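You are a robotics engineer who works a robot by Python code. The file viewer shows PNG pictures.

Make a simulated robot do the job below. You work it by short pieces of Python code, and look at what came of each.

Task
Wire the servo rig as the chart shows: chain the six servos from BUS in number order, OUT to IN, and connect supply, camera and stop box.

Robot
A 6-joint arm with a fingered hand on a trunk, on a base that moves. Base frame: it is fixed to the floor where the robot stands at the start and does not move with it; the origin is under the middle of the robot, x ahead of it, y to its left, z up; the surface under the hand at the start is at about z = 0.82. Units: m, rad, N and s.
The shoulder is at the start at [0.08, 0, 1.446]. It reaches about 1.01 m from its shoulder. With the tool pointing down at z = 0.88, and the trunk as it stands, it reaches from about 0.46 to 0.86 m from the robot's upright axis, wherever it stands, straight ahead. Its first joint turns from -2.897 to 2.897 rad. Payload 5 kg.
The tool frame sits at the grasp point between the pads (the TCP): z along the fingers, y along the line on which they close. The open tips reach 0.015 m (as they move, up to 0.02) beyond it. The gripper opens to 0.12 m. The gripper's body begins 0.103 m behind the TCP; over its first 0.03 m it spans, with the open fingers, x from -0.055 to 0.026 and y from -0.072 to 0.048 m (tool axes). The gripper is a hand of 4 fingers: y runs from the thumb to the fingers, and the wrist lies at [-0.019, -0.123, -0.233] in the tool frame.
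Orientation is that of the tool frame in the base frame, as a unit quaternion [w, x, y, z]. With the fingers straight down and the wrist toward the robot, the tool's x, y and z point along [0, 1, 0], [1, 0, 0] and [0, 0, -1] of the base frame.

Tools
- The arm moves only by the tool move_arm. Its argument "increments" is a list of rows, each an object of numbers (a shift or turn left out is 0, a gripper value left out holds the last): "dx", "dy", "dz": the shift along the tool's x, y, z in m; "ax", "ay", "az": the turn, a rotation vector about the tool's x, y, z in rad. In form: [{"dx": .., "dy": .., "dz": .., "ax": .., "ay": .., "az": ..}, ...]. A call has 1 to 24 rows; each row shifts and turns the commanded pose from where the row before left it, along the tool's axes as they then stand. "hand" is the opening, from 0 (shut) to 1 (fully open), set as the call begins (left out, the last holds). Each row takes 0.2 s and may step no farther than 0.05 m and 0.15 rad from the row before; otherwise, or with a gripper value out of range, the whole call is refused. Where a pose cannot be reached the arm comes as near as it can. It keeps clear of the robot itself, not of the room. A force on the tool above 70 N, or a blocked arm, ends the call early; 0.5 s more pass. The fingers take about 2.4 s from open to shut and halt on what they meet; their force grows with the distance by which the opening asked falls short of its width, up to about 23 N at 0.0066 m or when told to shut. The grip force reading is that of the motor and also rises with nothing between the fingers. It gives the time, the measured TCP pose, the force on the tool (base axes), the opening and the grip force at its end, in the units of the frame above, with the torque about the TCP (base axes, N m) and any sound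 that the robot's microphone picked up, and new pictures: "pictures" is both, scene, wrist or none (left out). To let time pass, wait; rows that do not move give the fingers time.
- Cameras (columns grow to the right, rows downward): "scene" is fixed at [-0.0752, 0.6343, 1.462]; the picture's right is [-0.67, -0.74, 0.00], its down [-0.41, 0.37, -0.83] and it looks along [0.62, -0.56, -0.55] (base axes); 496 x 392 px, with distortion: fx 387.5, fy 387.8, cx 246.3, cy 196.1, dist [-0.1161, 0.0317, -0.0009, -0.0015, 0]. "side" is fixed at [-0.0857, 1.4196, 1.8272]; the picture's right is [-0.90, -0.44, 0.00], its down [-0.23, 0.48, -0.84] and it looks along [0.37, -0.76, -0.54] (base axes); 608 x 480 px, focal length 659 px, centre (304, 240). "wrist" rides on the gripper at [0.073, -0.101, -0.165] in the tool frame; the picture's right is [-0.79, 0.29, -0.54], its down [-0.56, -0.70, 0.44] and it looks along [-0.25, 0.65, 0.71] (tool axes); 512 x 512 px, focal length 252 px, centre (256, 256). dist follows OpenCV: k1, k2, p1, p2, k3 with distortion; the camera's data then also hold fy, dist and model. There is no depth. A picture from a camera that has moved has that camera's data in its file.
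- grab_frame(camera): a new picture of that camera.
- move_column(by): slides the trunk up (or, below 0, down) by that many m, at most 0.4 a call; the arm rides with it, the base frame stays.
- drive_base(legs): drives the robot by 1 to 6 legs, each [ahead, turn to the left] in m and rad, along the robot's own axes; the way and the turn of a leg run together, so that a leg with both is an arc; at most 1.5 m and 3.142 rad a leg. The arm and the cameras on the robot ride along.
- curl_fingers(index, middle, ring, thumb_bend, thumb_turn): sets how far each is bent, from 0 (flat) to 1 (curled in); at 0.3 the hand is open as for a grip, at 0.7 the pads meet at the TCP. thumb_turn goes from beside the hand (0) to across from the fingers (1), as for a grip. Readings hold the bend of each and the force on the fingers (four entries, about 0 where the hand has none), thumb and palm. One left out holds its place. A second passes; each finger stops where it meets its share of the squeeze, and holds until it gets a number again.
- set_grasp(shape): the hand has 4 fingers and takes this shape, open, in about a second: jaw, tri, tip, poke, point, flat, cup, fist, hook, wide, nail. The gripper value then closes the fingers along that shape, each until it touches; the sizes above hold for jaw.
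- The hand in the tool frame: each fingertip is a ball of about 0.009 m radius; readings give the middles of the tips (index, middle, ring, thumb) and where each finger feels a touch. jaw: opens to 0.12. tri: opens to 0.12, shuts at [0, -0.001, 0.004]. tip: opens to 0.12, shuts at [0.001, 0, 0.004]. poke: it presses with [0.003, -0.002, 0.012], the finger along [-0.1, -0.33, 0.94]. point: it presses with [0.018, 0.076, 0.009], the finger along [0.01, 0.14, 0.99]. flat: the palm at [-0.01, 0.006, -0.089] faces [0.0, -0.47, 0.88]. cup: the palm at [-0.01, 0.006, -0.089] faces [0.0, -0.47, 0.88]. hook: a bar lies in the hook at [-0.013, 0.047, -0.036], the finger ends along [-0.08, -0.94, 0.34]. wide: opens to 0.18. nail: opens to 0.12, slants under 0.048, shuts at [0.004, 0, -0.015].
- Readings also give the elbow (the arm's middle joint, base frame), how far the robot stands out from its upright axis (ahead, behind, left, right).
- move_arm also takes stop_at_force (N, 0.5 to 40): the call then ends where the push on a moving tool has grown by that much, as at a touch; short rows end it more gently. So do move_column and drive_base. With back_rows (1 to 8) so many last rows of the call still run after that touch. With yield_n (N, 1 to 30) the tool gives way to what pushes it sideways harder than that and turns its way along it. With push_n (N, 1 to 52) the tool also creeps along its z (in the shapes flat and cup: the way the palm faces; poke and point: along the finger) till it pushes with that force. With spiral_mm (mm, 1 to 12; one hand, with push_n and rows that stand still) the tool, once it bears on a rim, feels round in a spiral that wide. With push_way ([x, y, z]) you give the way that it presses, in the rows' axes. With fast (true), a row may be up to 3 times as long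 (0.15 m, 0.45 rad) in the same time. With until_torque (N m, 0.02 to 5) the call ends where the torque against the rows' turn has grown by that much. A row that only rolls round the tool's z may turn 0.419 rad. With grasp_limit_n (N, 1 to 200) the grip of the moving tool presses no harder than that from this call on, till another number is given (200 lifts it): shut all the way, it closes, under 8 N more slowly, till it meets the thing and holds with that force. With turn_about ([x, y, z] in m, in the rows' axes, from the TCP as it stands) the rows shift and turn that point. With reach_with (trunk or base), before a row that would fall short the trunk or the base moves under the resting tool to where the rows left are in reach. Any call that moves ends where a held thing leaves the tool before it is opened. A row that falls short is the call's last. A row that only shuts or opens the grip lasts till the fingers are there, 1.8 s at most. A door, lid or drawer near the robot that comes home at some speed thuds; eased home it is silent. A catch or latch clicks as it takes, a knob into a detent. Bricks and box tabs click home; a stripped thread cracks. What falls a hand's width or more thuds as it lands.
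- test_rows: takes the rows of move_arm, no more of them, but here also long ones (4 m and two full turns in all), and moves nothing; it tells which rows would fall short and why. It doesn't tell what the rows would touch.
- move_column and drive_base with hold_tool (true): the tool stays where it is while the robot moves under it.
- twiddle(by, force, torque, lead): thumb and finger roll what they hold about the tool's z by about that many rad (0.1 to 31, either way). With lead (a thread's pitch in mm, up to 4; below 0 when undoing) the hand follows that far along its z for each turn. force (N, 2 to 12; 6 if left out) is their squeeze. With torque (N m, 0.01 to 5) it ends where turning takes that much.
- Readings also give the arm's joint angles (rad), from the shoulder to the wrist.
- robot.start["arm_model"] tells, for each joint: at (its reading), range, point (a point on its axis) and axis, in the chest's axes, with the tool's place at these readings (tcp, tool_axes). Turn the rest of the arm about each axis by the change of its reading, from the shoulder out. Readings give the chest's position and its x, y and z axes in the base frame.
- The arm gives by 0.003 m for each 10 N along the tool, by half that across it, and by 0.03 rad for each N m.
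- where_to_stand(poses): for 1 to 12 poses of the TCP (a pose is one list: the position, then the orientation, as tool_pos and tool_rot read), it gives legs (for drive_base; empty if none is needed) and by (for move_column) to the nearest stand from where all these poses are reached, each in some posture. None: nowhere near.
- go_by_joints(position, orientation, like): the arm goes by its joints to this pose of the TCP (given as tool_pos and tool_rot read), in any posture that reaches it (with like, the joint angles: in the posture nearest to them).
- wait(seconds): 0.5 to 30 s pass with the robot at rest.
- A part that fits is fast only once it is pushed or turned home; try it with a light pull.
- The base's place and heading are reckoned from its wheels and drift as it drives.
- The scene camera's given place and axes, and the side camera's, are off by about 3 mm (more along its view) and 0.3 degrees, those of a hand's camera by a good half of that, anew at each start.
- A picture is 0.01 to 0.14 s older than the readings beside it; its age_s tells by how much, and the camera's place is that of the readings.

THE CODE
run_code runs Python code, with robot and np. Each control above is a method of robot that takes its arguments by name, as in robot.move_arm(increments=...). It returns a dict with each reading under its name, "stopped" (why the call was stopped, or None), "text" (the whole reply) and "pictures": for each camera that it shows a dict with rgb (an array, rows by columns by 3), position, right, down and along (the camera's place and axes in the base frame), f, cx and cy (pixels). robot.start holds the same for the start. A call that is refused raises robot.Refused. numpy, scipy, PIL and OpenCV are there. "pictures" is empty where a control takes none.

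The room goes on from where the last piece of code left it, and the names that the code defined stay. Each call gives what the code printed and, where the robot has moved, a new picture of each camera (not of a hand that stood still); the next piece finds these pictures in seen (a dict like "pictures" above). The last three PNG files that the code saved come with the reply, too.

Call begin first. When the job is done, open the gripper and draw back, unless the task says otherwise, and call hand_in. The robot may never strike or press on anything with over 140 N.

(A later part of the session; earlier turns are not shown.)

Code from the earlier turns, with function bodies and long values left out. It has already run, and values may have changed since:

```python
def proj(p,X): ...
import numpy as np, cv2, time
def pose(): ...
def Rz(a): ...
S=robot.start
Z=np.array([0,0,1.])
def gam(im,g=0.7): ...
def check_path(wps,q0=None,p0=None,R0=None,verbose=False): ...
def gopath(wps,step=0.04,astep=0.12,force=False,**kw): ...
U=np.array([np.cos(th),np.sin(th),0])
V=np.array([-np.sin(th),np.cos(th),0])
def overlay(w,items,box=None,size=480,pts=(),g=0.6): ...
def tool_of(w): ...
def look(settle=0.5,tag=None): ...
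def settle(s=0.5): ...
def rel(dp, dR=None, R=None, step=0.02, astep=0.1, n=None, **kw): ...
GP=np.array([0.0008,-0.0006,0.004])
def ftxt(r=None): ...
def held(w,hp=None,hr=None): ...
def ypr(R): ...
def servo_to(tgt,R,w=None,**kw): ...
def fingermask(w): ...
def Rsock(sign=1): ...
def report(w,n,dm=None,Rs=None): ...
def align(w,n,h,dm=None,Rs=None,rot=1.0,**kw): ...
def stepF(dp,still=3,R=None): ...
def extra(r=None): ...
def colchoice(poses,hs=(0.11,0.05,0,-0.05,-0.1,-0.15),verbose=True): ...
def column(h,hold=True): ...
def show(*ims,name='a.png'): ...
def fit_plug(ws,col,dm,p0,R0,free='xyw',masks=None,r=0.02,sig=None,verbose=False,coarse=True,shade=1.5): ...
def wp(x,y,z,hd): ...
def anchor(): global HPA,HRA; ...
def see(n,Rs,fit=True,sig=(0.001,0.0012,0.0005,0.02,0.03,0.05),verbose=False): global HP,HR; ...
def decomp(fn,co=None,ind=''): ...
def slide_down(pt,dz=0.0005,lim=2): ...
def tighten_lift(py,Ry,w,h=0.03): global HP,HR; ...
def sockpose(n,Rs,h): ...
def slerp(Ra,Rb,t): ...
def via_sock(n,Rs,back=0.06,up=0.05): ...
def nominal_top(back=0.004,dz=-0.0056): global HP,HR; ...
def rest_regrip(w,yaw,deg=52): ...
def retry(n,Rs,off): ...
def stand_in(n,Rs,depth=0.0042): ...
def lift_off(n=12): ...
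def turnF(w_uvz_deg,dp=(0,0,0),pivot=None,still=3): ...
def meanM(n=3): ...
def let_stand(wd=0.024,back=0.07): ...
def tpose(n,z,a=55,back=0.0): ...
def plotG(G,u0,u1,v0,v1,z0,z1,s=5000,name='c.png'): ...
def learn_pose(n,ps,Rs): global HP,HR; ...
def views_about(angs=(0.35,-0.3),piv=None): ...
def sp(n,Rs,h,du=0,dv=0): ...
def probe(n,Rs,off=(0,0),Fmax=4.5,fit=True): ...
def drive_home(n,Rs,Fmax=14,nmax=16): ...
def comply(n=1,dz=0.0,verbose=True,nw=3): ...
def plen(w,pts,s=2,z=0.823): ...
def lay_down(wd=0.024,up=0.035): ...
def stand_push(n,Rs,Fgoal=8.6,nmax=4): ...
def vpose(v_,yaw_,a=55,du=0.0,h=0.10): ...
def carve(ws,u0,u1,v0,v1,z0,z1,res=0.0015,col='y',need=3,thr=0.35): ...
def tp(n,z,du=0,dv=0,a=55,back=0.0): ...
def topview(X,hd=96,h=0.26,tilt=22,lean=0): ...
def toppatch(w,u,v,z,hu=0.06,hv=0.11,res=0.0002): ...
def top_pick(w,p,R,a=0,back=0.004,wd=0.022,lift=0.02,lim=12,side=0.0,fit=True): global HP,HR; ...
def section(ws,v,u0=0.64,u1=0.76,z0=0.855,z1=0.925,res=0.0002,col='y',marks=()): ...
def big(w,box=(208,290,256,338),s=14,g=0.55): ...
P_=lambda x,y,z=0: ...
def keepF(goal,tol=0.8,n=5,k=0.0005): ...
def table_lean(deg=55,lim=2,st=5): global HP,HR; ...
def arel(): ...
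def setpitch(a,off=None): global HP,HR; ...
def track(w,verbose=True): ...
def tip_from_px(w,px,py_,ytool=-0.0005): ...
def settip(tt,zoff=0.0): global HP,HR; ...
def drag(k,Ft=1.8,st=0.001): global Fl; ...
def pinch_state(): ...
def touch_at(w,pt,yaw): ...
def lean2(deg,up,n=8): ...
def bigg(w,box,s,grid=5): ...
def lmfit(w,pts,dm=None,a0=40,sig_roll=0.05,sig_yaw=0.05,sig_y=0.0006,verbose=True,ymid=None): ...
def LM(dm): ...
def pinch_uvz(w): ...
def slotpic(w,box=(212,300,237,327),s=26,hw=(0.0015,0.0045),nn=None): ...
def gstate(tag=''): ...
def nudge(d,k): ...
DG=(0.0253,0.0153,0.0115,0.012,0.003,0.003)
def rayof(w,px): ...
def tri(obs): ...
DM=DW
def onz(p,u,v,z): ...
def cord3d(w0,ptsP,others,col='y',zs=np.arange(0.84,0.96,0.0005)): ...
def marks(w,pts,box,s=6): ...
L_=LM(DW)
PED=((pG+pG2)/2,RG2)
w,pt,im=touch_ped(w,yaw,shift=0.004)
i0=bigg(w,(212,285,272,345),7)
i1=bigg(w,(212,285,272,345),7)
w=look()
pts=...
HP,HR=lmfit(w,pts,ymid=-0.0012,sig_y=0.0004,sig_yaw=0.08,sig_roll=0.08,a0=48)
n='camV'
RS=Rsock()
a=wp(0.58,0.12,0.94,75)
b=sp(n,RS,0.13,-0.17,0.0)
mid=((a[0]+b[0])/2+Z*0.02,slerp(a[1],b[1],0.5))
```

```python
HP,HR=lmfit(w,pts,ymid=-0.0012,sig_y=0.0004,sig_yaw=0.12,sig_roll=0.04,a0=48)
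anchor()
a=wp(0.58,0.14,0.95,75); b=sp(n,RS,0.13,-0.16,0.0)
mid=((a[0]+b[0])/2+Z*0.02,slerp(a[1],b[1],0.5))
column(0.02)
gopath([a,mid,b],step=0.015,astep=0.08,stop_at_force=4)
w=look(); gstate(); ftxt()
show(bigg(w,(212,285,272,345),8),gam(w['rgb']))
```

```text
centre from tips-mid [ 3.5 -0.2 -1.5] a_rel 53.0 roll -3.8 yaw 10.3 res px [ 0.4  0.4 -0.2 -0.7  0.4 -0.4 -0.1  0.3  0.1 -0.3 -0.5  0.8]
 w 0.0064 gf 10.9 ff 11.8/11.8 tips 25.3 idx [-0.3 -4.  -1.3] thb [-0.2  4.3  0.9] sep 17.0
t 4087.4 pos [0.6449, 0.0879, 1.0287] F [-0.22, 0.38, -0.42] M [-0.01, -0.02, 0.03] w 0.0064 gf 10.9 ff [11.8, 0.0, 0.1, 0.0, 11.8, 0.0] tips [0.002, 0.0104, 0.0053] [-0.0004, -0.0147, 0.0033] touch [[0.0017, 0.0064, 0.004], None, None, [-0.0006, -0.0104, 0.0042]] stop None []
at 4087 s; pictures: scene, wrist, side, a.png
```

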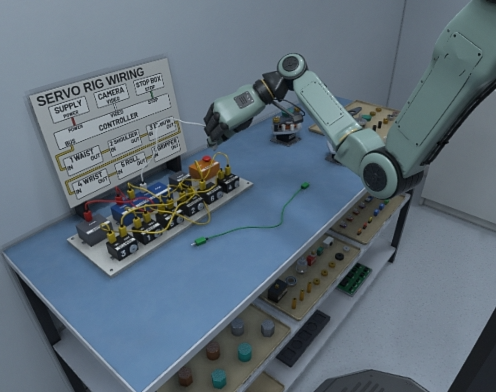

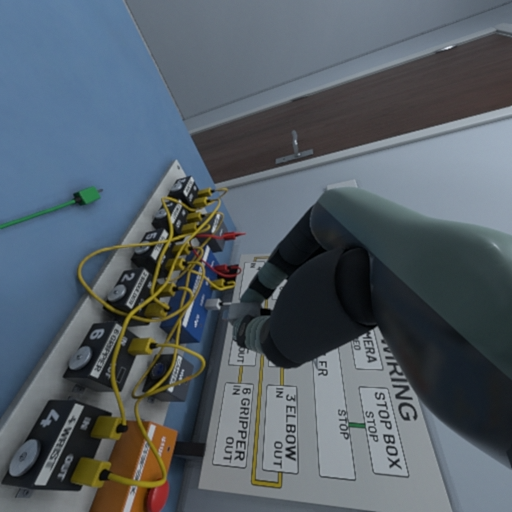

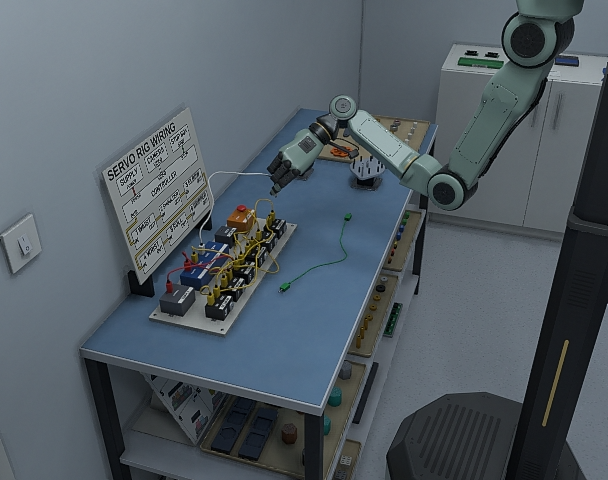

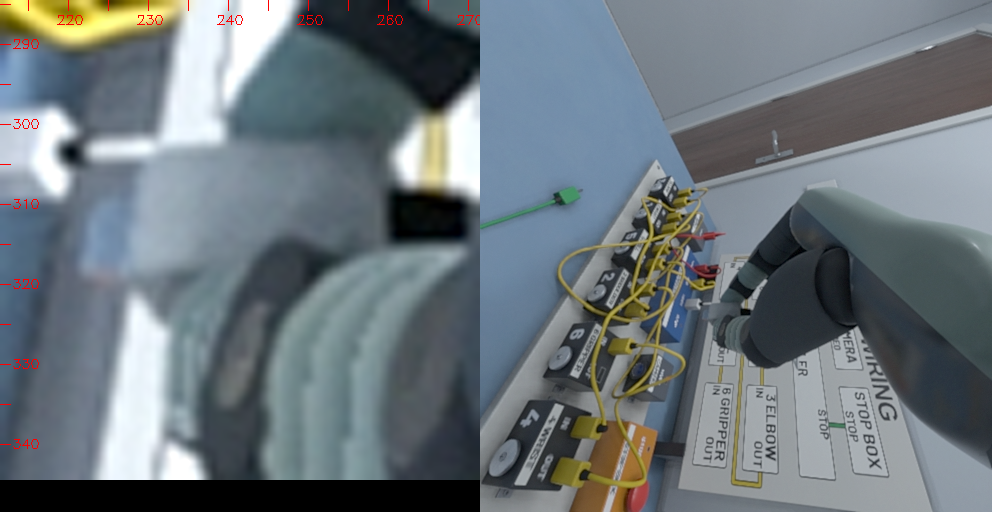

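```python
column(-0.03)
gopath([sp(n,RS,0.10,-0.06,0),sp(n,RS,0.06,-0.005,0),sp(n,RS,0.025,0,0)],step=0.012,astep=0.08,stop_at_force=3)
w,t,e=see(n,RS,fit=False,verbose=True); gstate(); ftxt()
show(slotpic(w,(190,290,265,345),8),name='b.png')
```

```text
rigfix [('cS', 0.96), ('camV', 0.95), ('boxS', 0.86)] [ 0.64 -0.18 -0.44] 0.23
tip-socket uvz mm [ 2.1  -2.1  24.84] tilt about u,v,z deg [-0.2 -0.2  0.1]
 w 0.0045 gf 11.4 ff 11.8/11.8 tips 27.0 idx [ 0.4 -4.6  0.5] thb [ 1.   6.9 -0.1] sep 15.7
t 4098.7 pos [0.8084, 0.108, 0.9231] F [-0.29, -0.18, -0.33] M [0.0, -0.02, -0.03] w 0.0045 gf 11.4 ff [11.8, 0.0, 0.0, 0.1, 11.8, 0.0] tips [0.002, 0.0104, 0.0053] [-0.0013, -0.0164, 0.004] touch [[0.0024, 0.0058, 0.0058], None, None, [-0.0003, -0.0095, 0.0039]] stop None []
at 4099 s; pictures: scene, wrist, side, b.png
```

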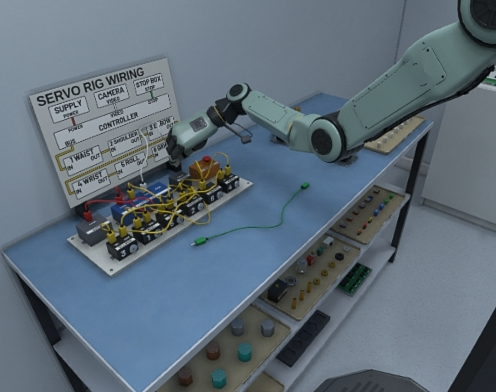

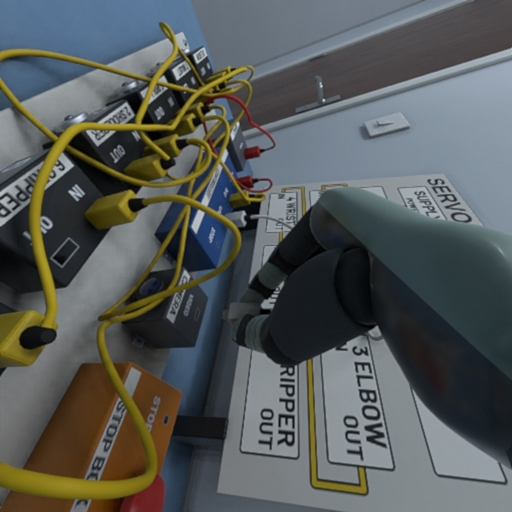

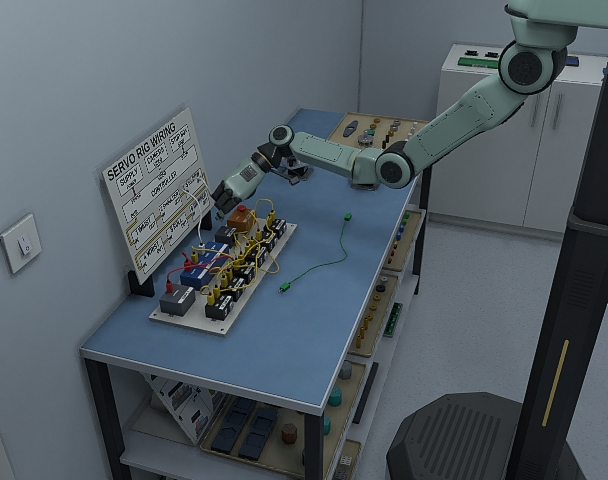

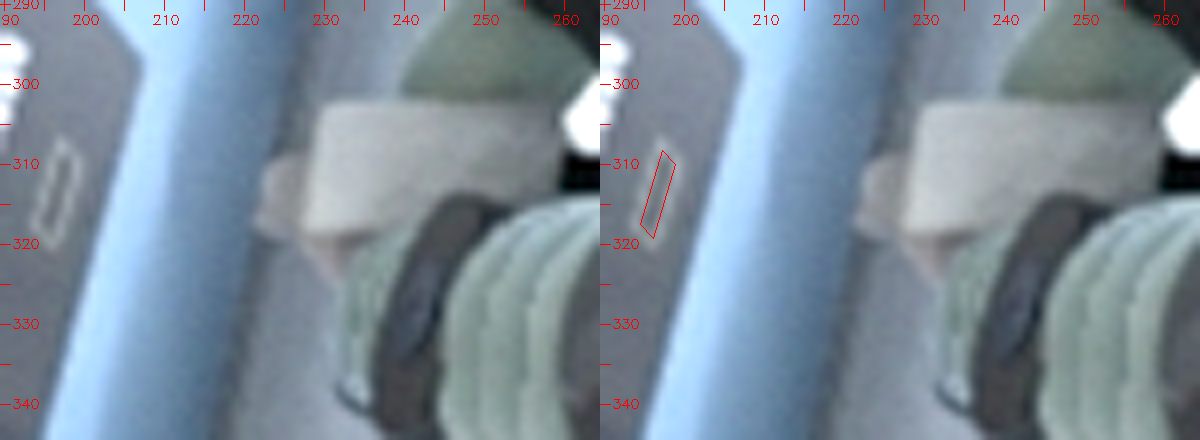

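```python
align(w,n,0.009,step=0.005,stop_at_force=3)
w,t,e=see(n,RS,fit=False,verbose=True); gstate(); ftxt()
show(bigg(w,(206,294,266,330),20),name='b.png')
```

```text
rigfix [('cS', 0.95), ('camV', 0.92)] [ 0.53 -0.48  0.12] 0.02
tip-socket uvz mm [-0.42 -0.18  9.54] tilt about u,v,z deg [-0.2 -0.2  0. ]
 w 0.0045 gf 11.6 ff 11.7/11.8 tips 27.0 idx [ 0.2 -4.3 -0.3] thb [0.9 6.7 0.1] sep 16.0
t 4100.6 pos [0.8049, 0.1101, 0.9077] F [0.07, -0.17, -0.3] M [0.04, -0.04, 0.0] w 0.0045 gf 11.6 ff [11.7, 0.0, 0.0, 0.1, 11.8, 0.0] tips [0.002, 0.0104, 0.0053] [-0.0013, -0.0164, 0.004] touch [[0.0022, 0.0061, 0.005], None, None, [-0.0004, -0.0097, 0.0041]] stop None []
at 4101 s; pictures: scene, wrist, side, b.png
```

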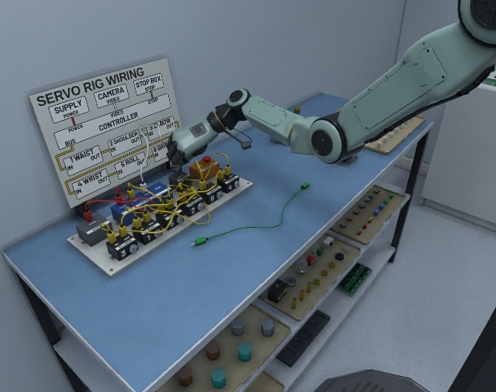

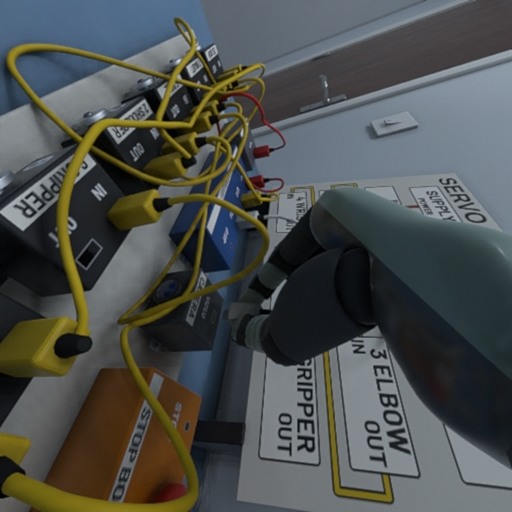

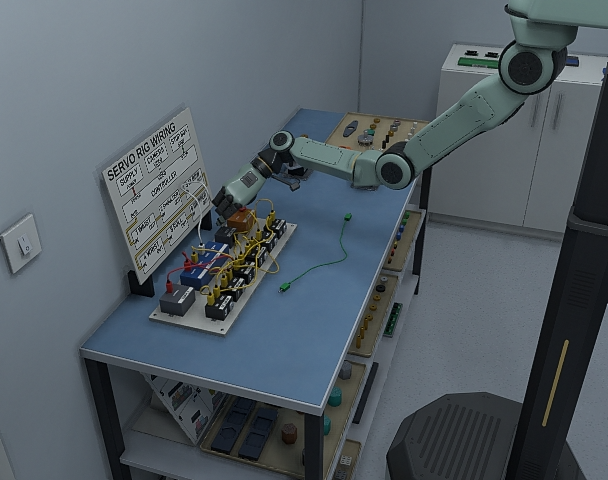

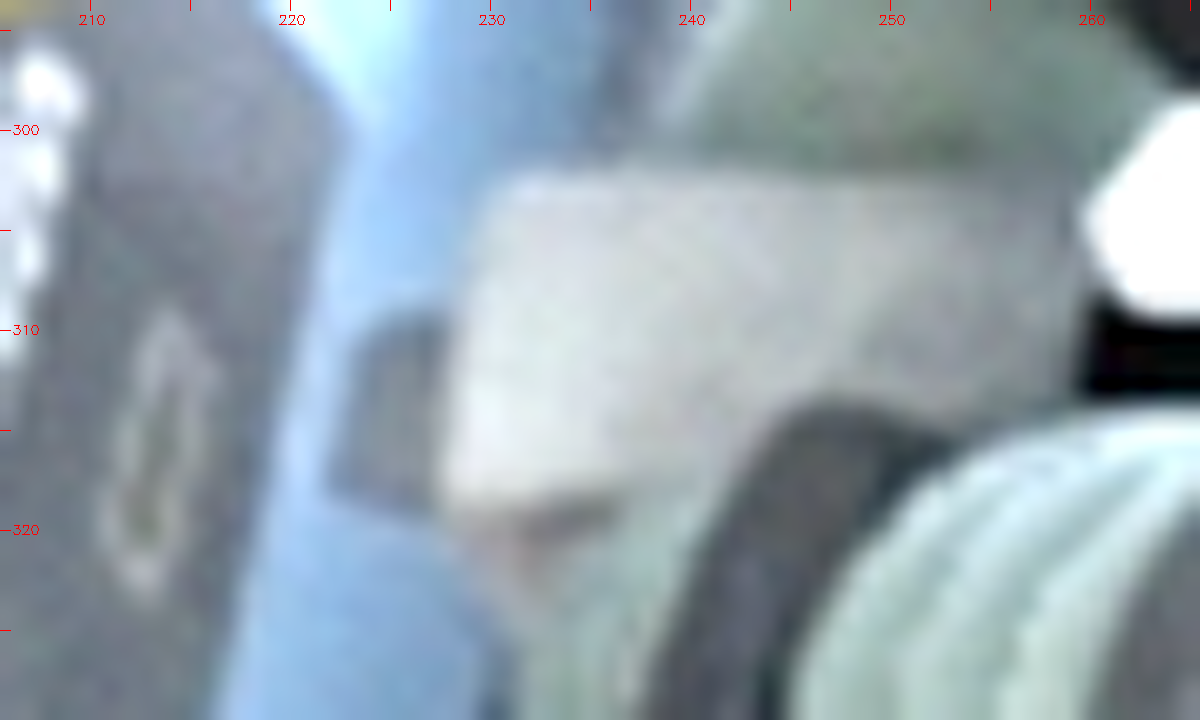

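```python
pts=[(L_['ff'],(229.7,302.0)),(L_['fn'],(227.0,319.3)),(L_['rf'],(259.8,301.2)),(L_['tf'],(223.4,309.4)),(L_['tn'],(221.9,317.6))]
HP,HR=lmfit(w,pts,ymid=-0.0012,sig_y=0.0004,sig_yaw=0.12,sig_roll=0.04,a0=48)
anchor(); report(w,n,Rs=RS)
align(w,n,0.004,step=0.003,stop_at_force=3)
w,t,e=see(n,RS,fit=False,verbose=True); gstate(); ftxt()
show(slotpic(w),name='b.png')
```

```text
centre from tips-mid [ 3.5 -0.2 -1.7] a_rel 49.7 roll -2.7 yaw 9.6 res px [ 0.5  0.4 -0.5 -0.1  0.3 -0.3  0.1 -0.4 -0.5  0.5]
tip-socket uvz mm [-1.03  0.12  9.49] tilt about u,v,z deg [ 0.6  3.1 -0.5]
rigfix [('cS', 0.92), ('camV', 0.84)] [ 1.06 -0.33 -0.61] 0.06
tip-socket uvz mm [-0.98  0.42  4.06] tilt about u,v,z deg [-0.   0.3 -0.1]
 w 0.0045 gf 10.4 ff 11.7/11.7 tips 27.0 idx [ 0.1 -4.8 -0.3] thb [ 1.2  6.4 -0.2] sep 15.8
t 4101.9 pos [0.8029, 0.1104, 0.9027] F [0.05, 0.27, -0.12] M [0.01, 0.0, 0.0] w 0.0045 gf 10.4 ff [11.7, 0.1, 0.0, 0.1, 11.7, 0.1] tips [0.002, 0.0104, 0.0053] [-0.0013, -0.0164, 0.004] touch [[0.0021, 0.0056, 0.005], None, None, [-0.0001, -0.01, 0.0038]] stop None []
at 4102 s; pictures: scene, wrist, side, b.png
```

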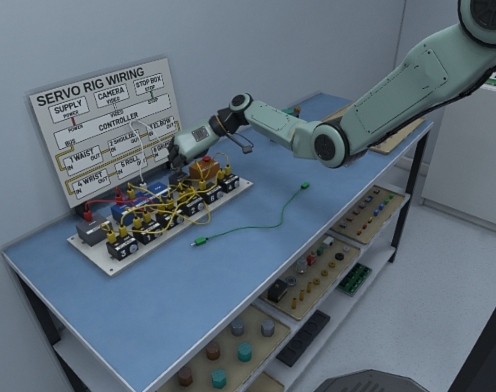

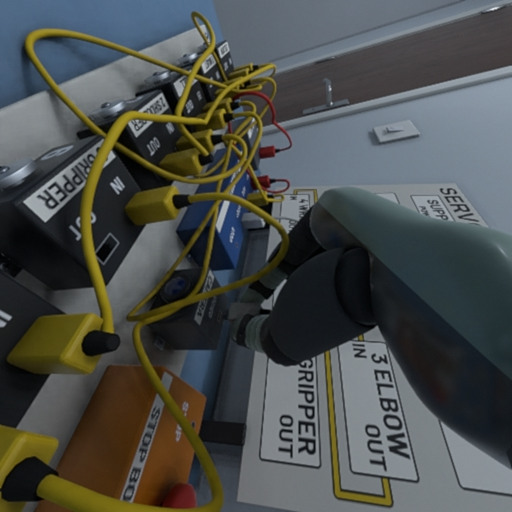

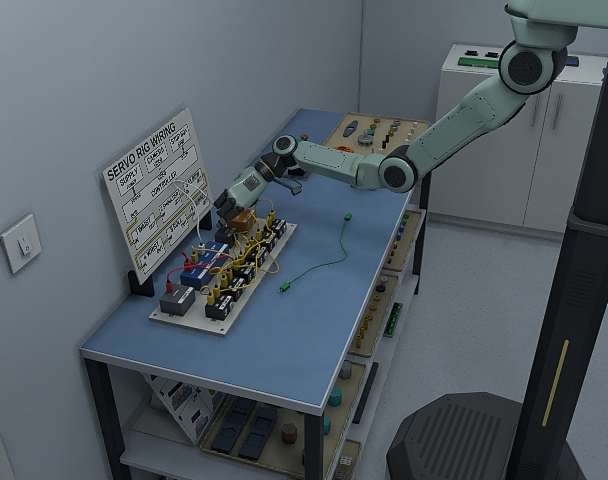

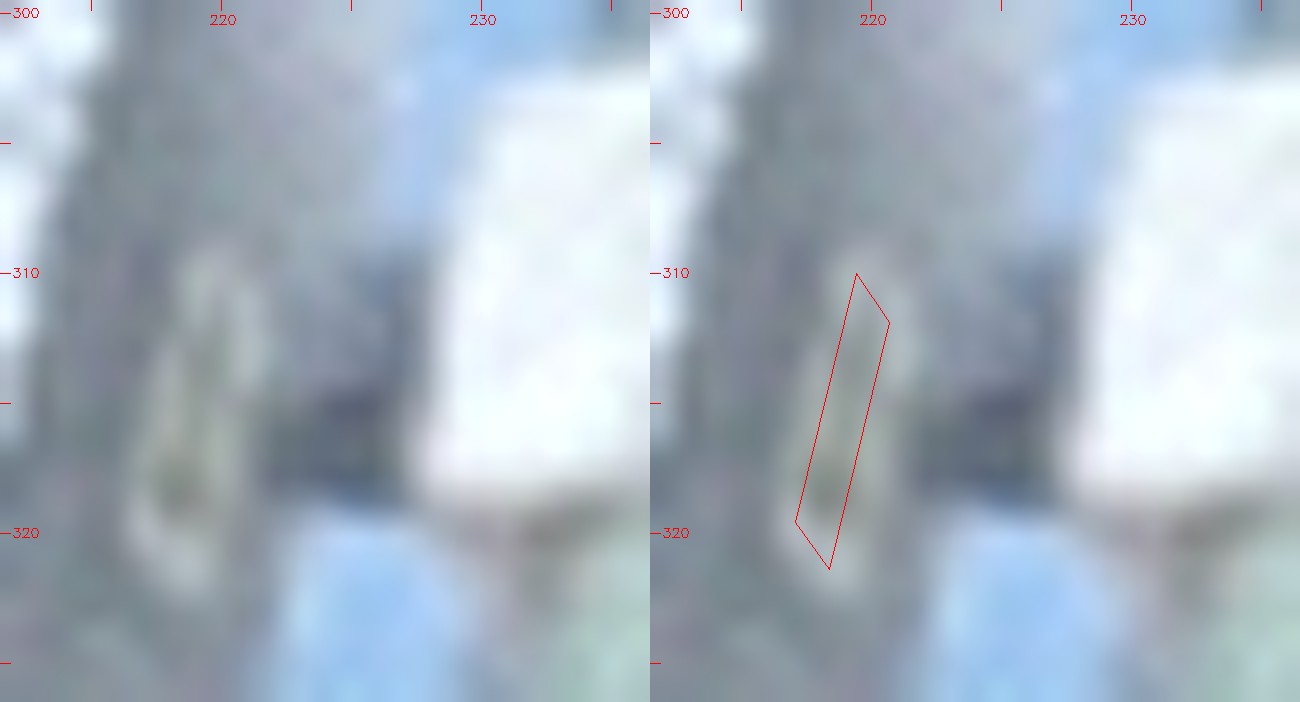

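```python
stepF(U*0.001-V*0.0004-Z*0.002)
w,t,e=see(n,RS,fit=False)
i0=slotpic(w,s=20)
for i in range(9):
    F=stepF((0,0,-0.0008)); print(F.round(1),'z %.1f'%((S['tool_pos'][2]*1000)%100),extra())
    if F[2]>3: break
w,t,e=see(n,RS,fit=False); gstate(); ftxt()
show(np.vstack([i0,slotpic(w,s=20)]),name='b.png')
```

```text
tip-socket uvz mm [1.22 0.17 1.85] tilt about u,v,z deg [-0.1  0.3 -0.1]
[-0.1 -0.2 -0.2] z 0.2 []
[ 0.6  0.1 -0.2] z 98.9 []
[ 0.3 -0.   0.5] z 97.5 []
[0.1 0.2 0.6] z 97.4 []
[-0.1  0.7  1.2] z 95.6 []
[-0.2  0.7  1.4] z 95.4 []
[0.2 0.4 2.1] z 95.3 []
[0.2 0.9 2.1] z 94.5 []
[-0.   1.3  2.4] z 93.0 []
no rigfix
tip-socket uvz mm [ 0.17  0.61 -4.87] tilt about u,v,z deg [ 0.   0.3 -0.1]
 w 0.0043 gf 10.9 ff 12.7/11.3 tips 26.0 idx [ 0.8 -6.  -0.3] thb [ 1.   3.4 -0.5] sep 16.7
t 4113.6 pos [0.8053, 0.1097, 0.8927] F [-0.56, 1.38, 2.19] M [0.06, -0.02, 0.02] w 0.0043 gf 10.9 ff [12.7, 0.0, 0.0, 0.0, 11.3, 0.0] tips [0.0016, 0.0109, 0.0047] [-0.0008, -0.015, 0.004] touch [[0.0024, 0.0049, 0.0044], None, None, [0.0002, -0.0116, 0.0035]] stop None []
at 4114 s; pictures: scene, wrist, side, b.png
```

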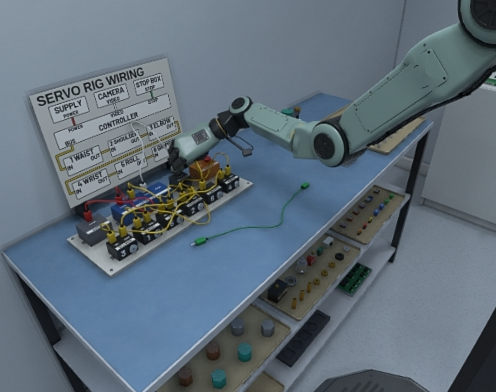

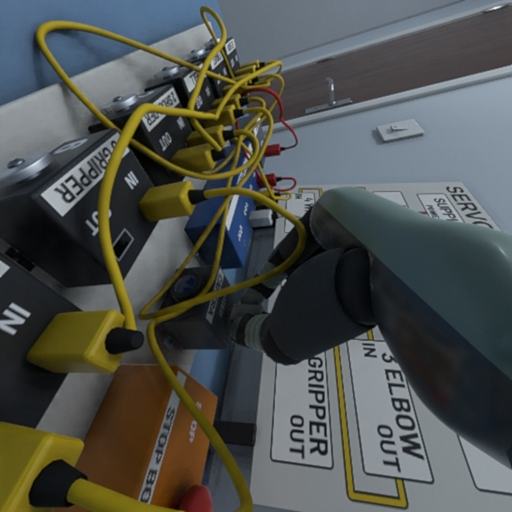

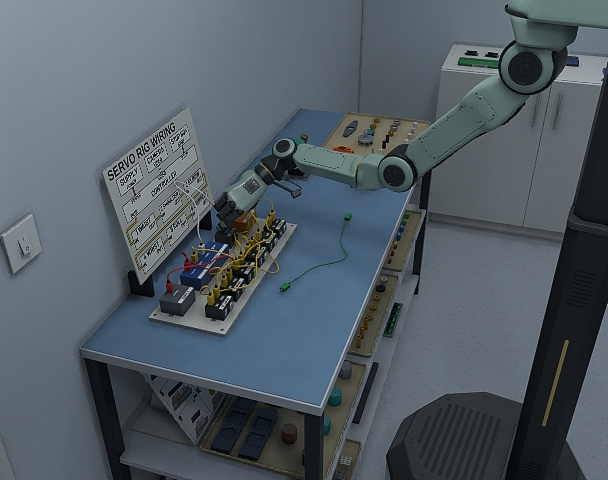

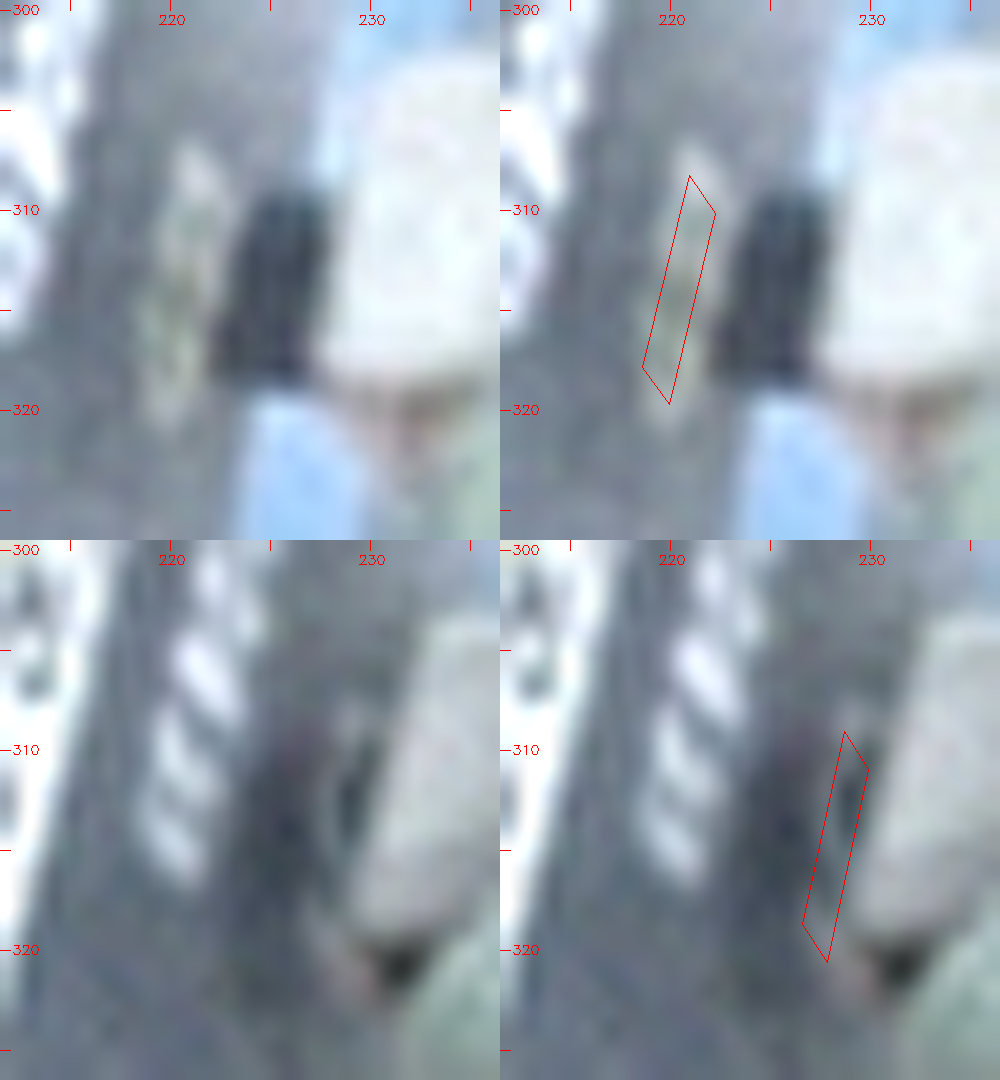

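```python
show(bigg(w,(216,294,276,334),18),name='b.png')
```

```text
at 4114 s; pictures: b.png
```

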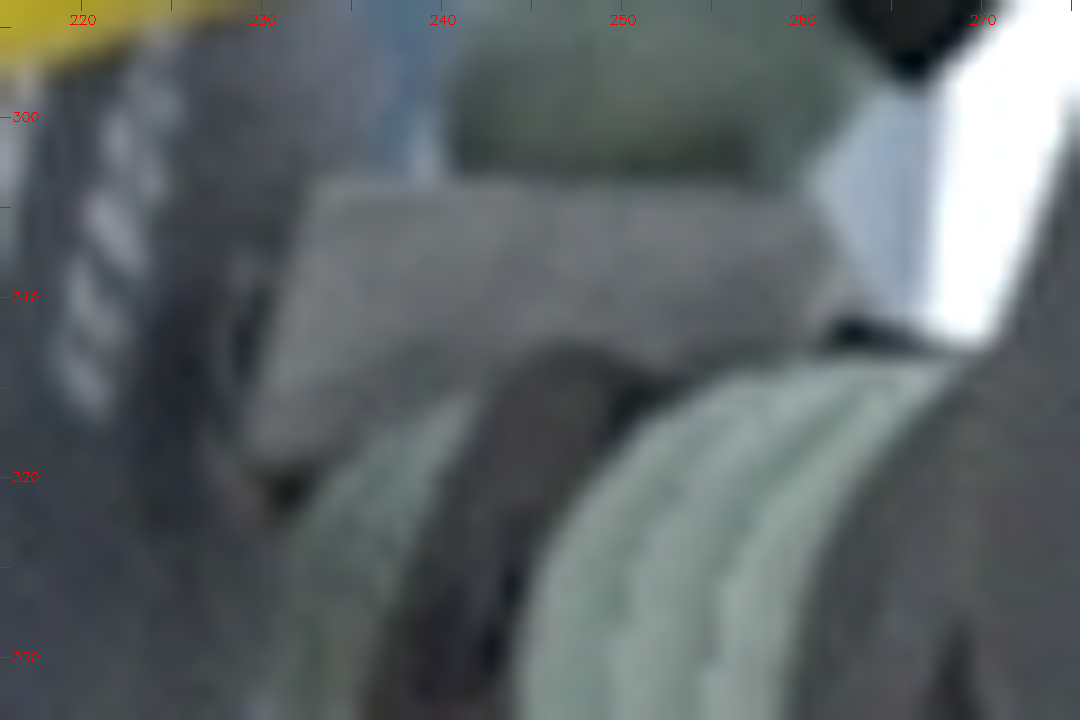

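```python
HP0,HR0=HP.copy(),HR.copy()
pts=[(L_['ff'],(233.0,303.0)),(L_['fn'],(229.0,319.5)),(L_['rf'],(260.0,304.0))]
HP,HR=lmfit(w,pts,ymid=-0.0012,sig_y=0.0004,sig_yaw=0.15,sig_roll=0.08,a0=40)
report(w,n,Rs=RS)
print((HR0.T@(HP-HP0))*1000)
im=bigg(w,(216,294,276,334),18)
def drawbox(im,w,box,s,hp,hr,dm):
    p,R=tool_of(w); c=p+R@hp; Rp=R@hr
    for cc,hh,col in ((np.zeros(3),np.array(dm[:3])/2,(255,0,255)),(np.array([dm[0]/2+dm[3]/2,0,0]),np.array(dm[3:6])/2,(0,255,255))):
        P=np.array([[a,b,d] for a in (-1,1) for b in (-1,1) for d in (-1,1)])*hh+cc
        q=(proj(w,c+P@Rp.T)-np.array(box[:2])+0.5)*s
        for i in range(8):
            for j in (1,2,4):
                if i&j==0: cv2.line(im,tuple(q[i].astype(int)),tuple(q[i|j].astype(int)),col,1)
    return im
show(drawbox(im.copy(),w,(216,294,276,334),18,HP,HR,DM),name='b.png')
```

```text
centre from tips-mid [ 5.1 -0.3 -5.8] a_rel 57.9 roll -9.4 yaw -1.3 res px [ 0.6 -0.1 -0.9  0.5  0.2 -0.2]
tip-socket uvz mm [ 7.6   5.64 -4.6 ] tilt about u,v,z deg [10.  -8.7  6. ]
[ 0.2277 -1.5107 -4.5377]
at 4114 s; pictures: b.png
```

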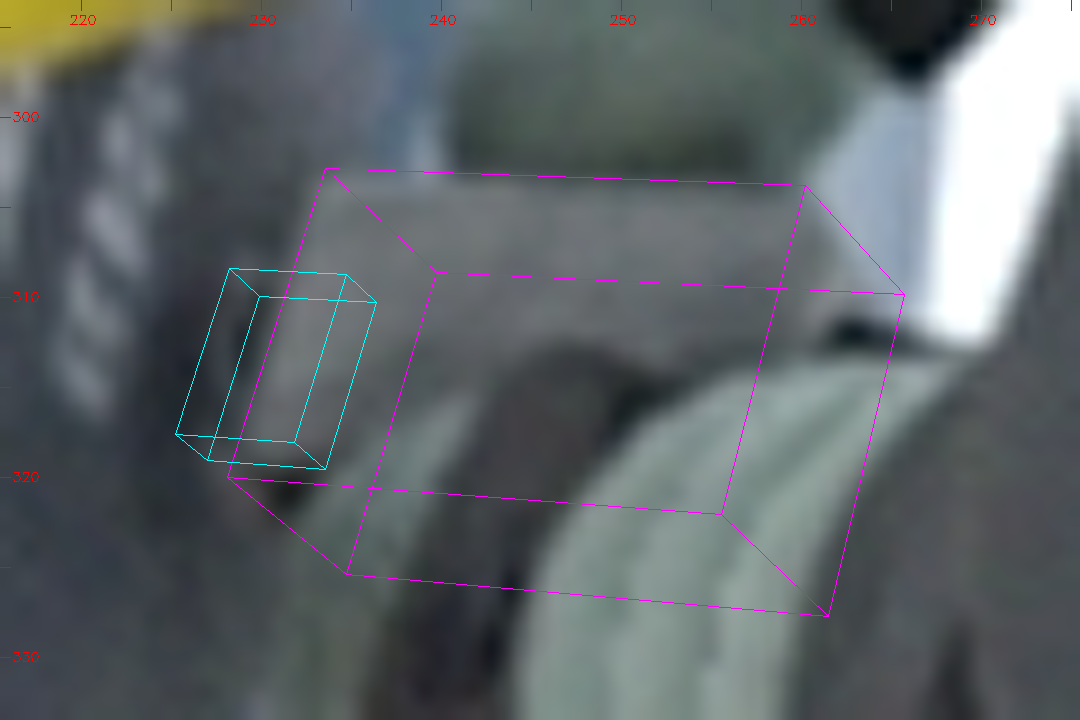

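```python
HP,HR=HP0.copy(),HR0.copy()
rel(Z*0.012,step=0.002)
w,t,e=see(n,RS,fit=False); gstate(); ftxt()
show(bigg(w,(210,294,270,334),18),name='b.png')
```

```text
tip-socket uvz mm [0.65 0.14 6.47] tilt about u,v,z deg [-0.   0.3 -0. ]
 w 0.0043 gf 11.0 ff 12.0/11.8 tips 25.7 idx [-0.3 -6.5  0.4] thb [1.1 4.6 0.1] sep 14.5
t 4120.2 pos [0.8047, 0.1101, 0.9048] F [0.3, -0.51, -0.02] M [0.03, -0.02, -0.03] w 0.0043 gf 11.0 ff [12.0, 0.0, 0.0, 0.1, 11.8, 0.2] tips [0.002, 0.0105, 0.0052] [-0.0008, -0.015, 0.004] touch [[0.0017, 0.004, 0.0056], None, None, [0.0003, -0.0104, 0.0041]] stop None []
at 4121 s; pictures: scene, wrist, side, b.png
```

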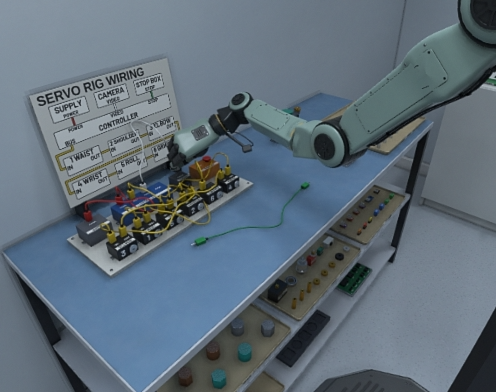

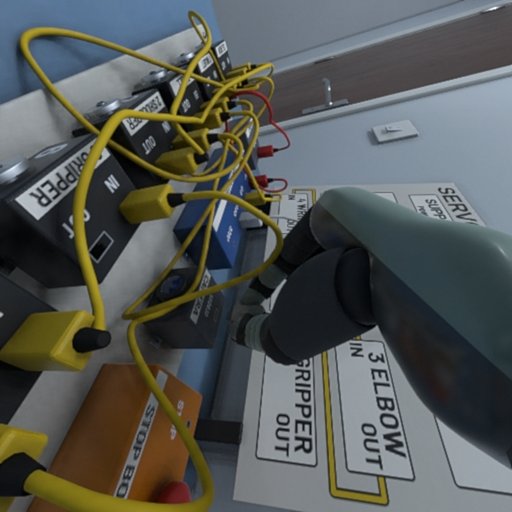

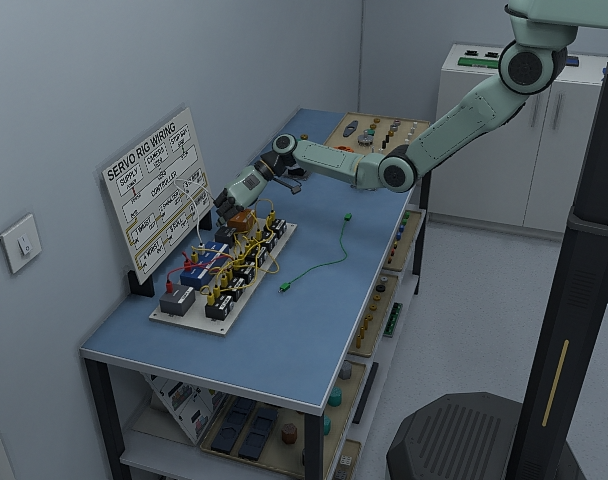

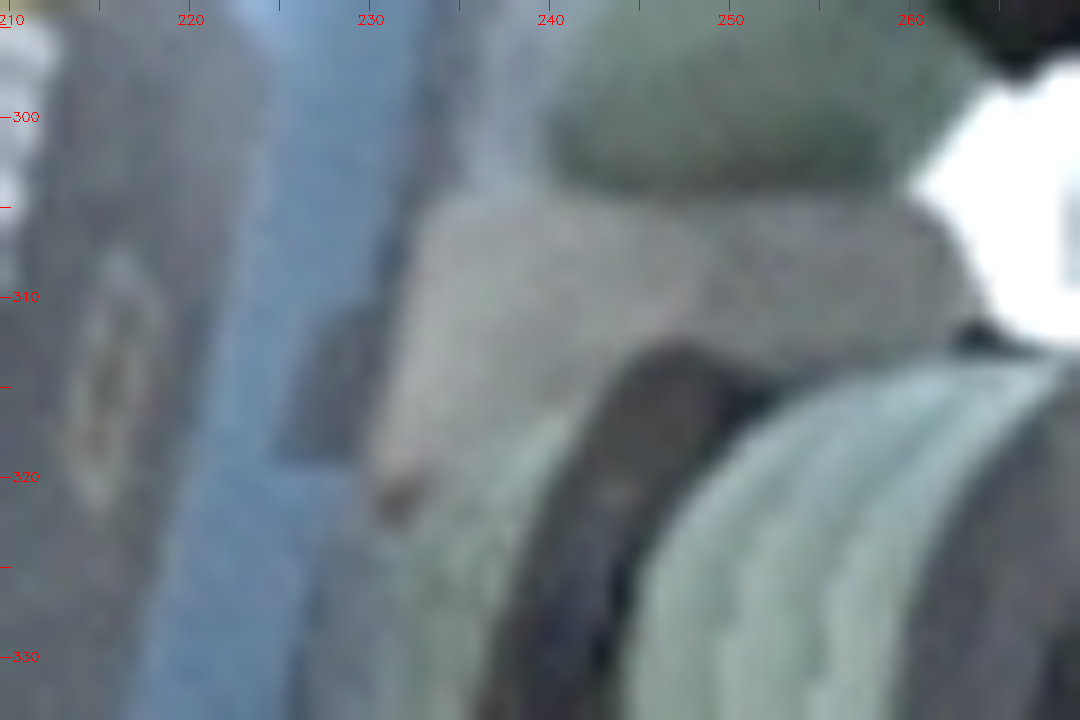

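```python
pts=[(L_['ff'],(233.1,304.2)),(L_['fn'],(229.7,320.6)),(L_['rf'],(261.0,304.0)),(L_['tf'],(227.2,310.6)),(L_['tn'],(224.8,318.4))]
for ym in (-0.0012,-0.0025):
    HP,HR=lmfit(w,pts,ymid=ym,sig_y=0.0004,sig_yaw=0.15,sig_roll=0.06,a0=50)
    report(w,n,Rs=RS)
    print((HR0.T@(HP-HP0))*1000)
im=bigg(w,(216,294,276,334),18)
show(drawbox(im.copy(),w,(216,294,276,334),18,HP,HR,DM),name='b.png')
```

```text
centre from tips-mid [ 3.7 -0.4 -6.1] a_rel 54.5 roll -5.2 yaw 3.8 res px [ 0.3 -0.1 -1.1  0.2  0.6 -0.2  0.2 -0.4 -0.1  0.8]
tip-socket uvz mm [6.85 2.78 6.97] tilt about u,v,z deg [ 5.4 -4.8  1.9]
[-0.361  -0.7398 -4.4859]
centre from tips-mid [ 2.5 -0.4 -4.1] a_rel 55.5 roll -5.2 yaw 3.1 res px [ 0.4 -0.2 -1.3  0.3  0.7 -0.3  0.3 -0.5 -0.1  0.9]
tip-socket uvz mm [5.08 1.67 7.92] tilt about u,v,z deg [ 6.1 -5.8  1.9]
[-1.2472  0.6061 -2.3678]
at 4121 s; pictures: b.png
```

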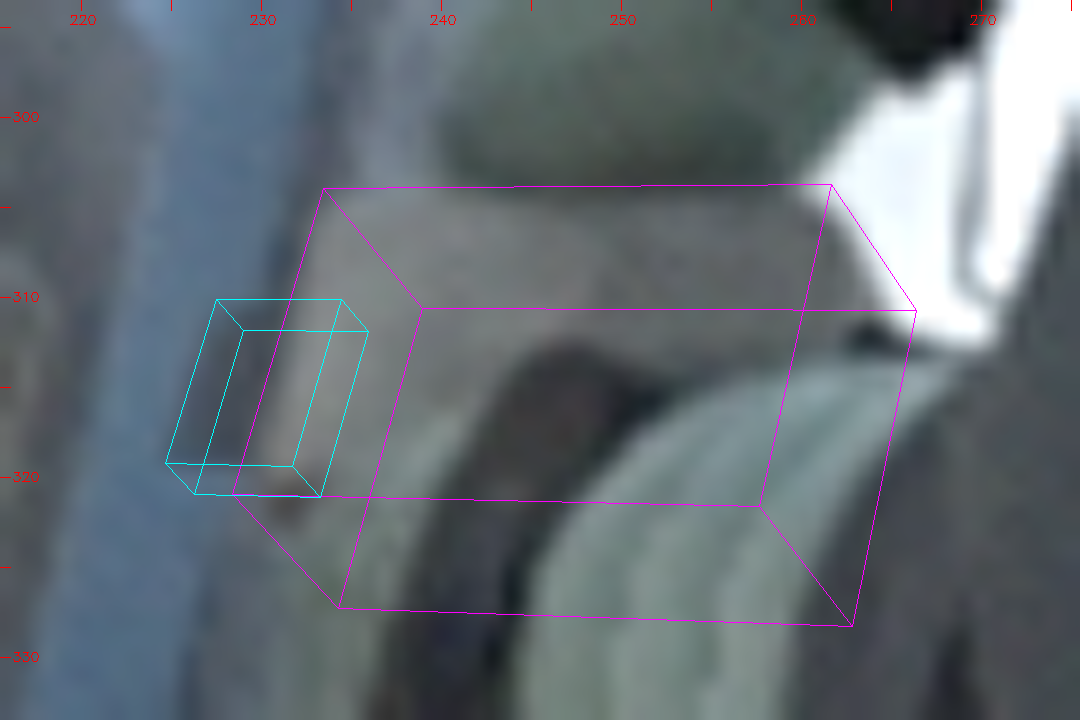

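```python
anchor()
p,R=pose()
rel(Z*0.03,step=0.008)
b=sp(n,RS,0.12,-0.14,0.0); a=wp(0.57,0.15,0.93,81)
mid=((a[0]+b[0])/2+Z*0.02,slerp(a[1],b[1],0.5))
gopath([sp(n,RS,0.09,-0.05,0),b],step=0.012,astep=0.08,stop_at_force=4)
column(0.05)
gopath([mid,a,wp(0.553,0.195,0.865,81)],step=0.015,astep=0.08,stop_at_force=4)
w=look(); gstate(); ftxt()
show(bigg(w,(190,285,272,345),10),name='b.png')
```

```text
w 0.0043 gf 10.8 ff 12.0/12.0 tips 25.7 idx [-0.6 -5.2 -0.1] thb [0.1 4.6 0.5] sep 15.9
t 4148.5 pos [0.5545, 0.1878, 0.8697] F [-0.09, -0.34, 0.13] M [0.03, -0.02, 0.0] w 0.0043 gf 10.8 ff [12.0, 0.1, 0.0, 0.0, 12.0, 0.0] tips [0.002, 0.0105, 0.0052] [-0.0008, -0.015, 0.004] touch [[0.0014, 0.0053, 0.0051], None, None, [-0.0007, -0.0104, 0.0045]] stop None []
at 4149 s; pictures: scene, wrist, side, b.png
```

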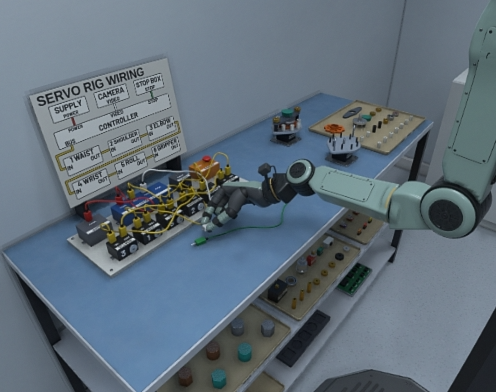

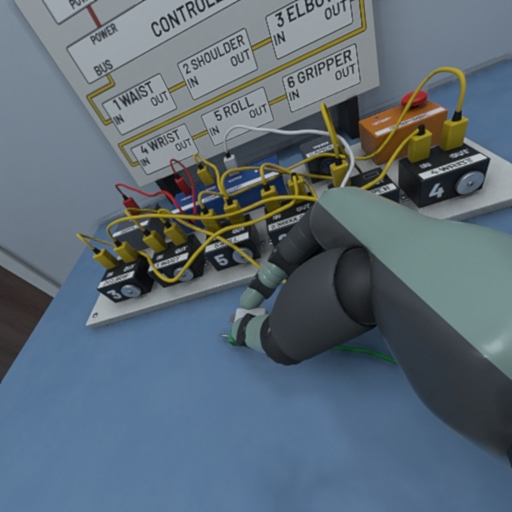

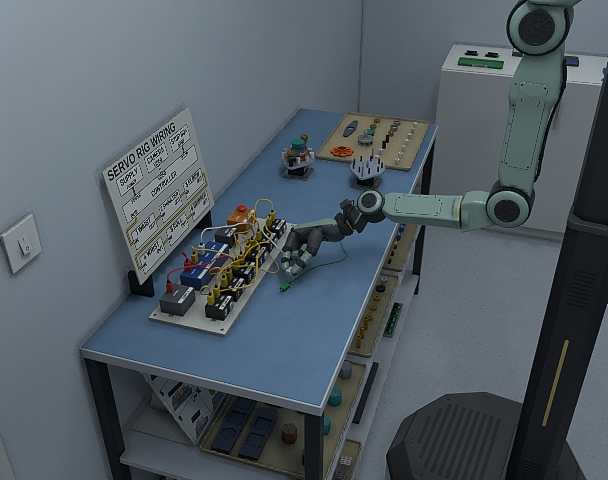

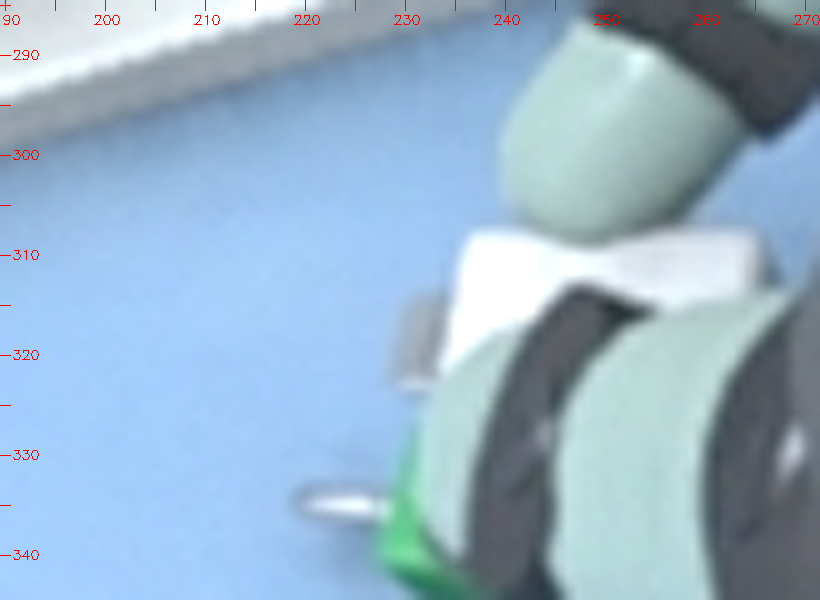

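```python
pts=[(L_['ff'],(236.3,307.6)),(L_['rf'],(265.0,307.3)),(L_['tf'],(230.2,314.0)),(L_['tn'],(228.8,322.5))]
HP,HR=lmfit(w,pts,ymid=-0.0028,sig_y=0.0004,sig_yaw=0.10,sig_roll=0.05,a0=52)
print((HR.T@(HP-GP))*1000, held(w)[0], ypr(held(w)[1]))
pG3,RG3,c=fit_plug([w],'g',DG,PED[0],PED[1],masks=[fingermask(w)],coarse=False)
print(pG3,ypr(RG3),c,PED[0])
im=bigg(w,(210,294,276,344),14)
show(drawbox(im.copy(),w,(210,294,276,344),14,HP,HR,DM),overlay(w,[PED+(DG,)],(200,294,276,360),size=600),name='b.png')
```

```text
centre from tips-mid [ 0.9 -0.1 -8.3] a_rel 55.1 roll -3.7 yaw 4.2 res px [ 0.4  0.   0.  -0.1  0.4 -0.2 -0.9  0.3]
[ 1.4848  2.0989 -8.6985] [0.5533 0.1921 0.8595] [82.1305 -0.1661  1.2416]
[0.5721 0.2095 0.8267] [85.7069 -0.      0.    ] 48.47500705895351 [0.557  0.2159 0.8267]
at 4149 s; pictures: b.png
```

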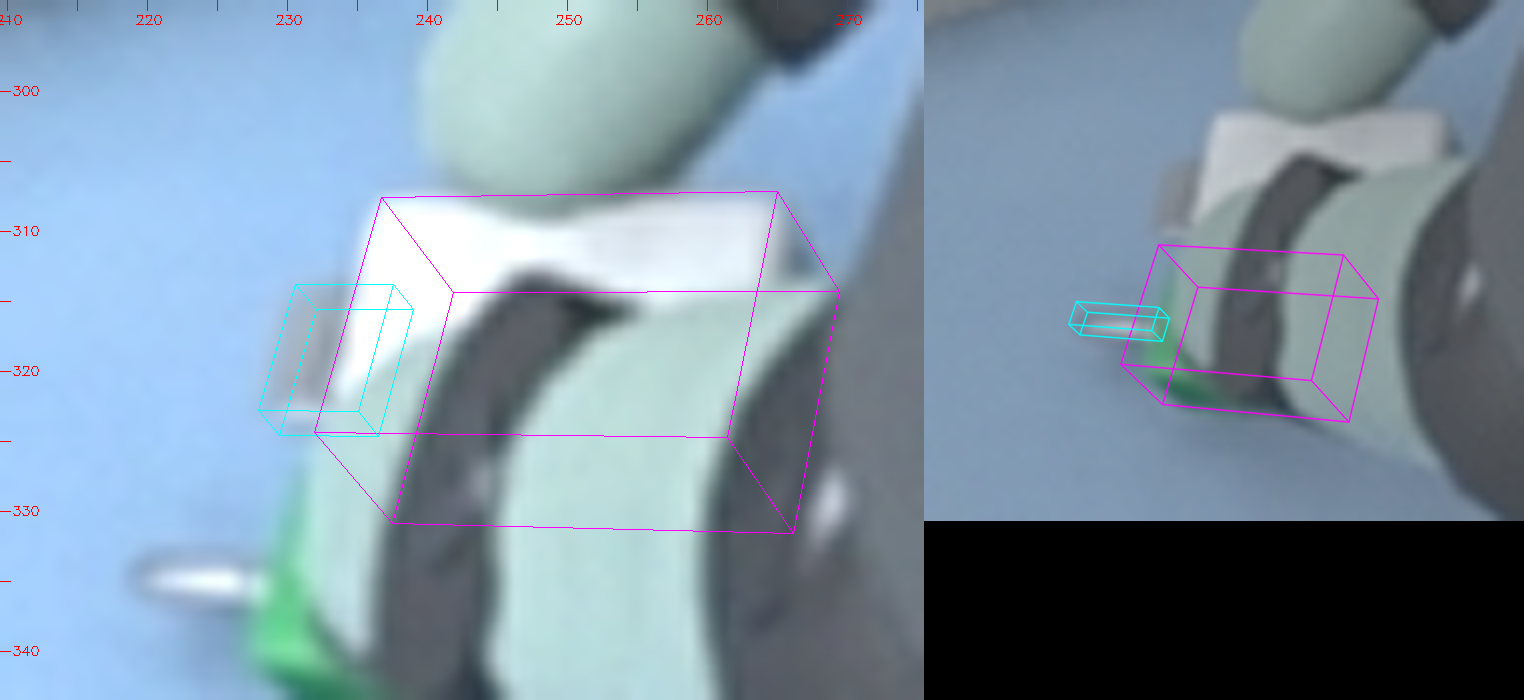

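```python
yaw=np.radians(81)
Rt=Rz(yaw)@HR.T; pt=PED[0]+Z*0.0114+Rz(yaw)[:,0]*0.002
servo_to(pt+Z*0.008-Rt@HP,Rt,w,step=0.008)
w=look()
servo_to(pt+Z*0.003-Rt@HP,Rt,w,step=0.005)
rel((0,0,-0.009),step=0.001,stop_at_force=1.5)
w=look(); gstate(); ftxt(); print('at',((held(w)[0]-pt)*1000).round(1))
im=bigg(w,(210,294,276,344),14)
show(drawbox(im.copy(),w,(210,294,276,344),14,HP,HR,DM),name='b.png')
```

```text
w 0.0024 gf 11.0 ff 11.7/11.8 tips 24.9 idx [-1.7 -4.2 -0.4] thb [1.1 4.5 0.7] sep 15.9
t 4154.3 pos [0.5576, 0.212, 0.847] F [-0.37, -0.09, 0.9] M [-0.02, 0.04, 0.01] w 0.0024 gf 11.0 ff [11.7, 0.0, 0.1, 0.0, 11.8, 0.1] tips [0.0029, 0.0096, 0.0057] [-0.0008, -0.015, 0.004] touch [[0.0012, 0.0054, 0.0053], None, None, [0.0003, -0.0105, 0.0047]] stop None []
at [-0.3 -1.4 -2. ]
at 4154 s; pictures: scene, wrist, side, b.png
```

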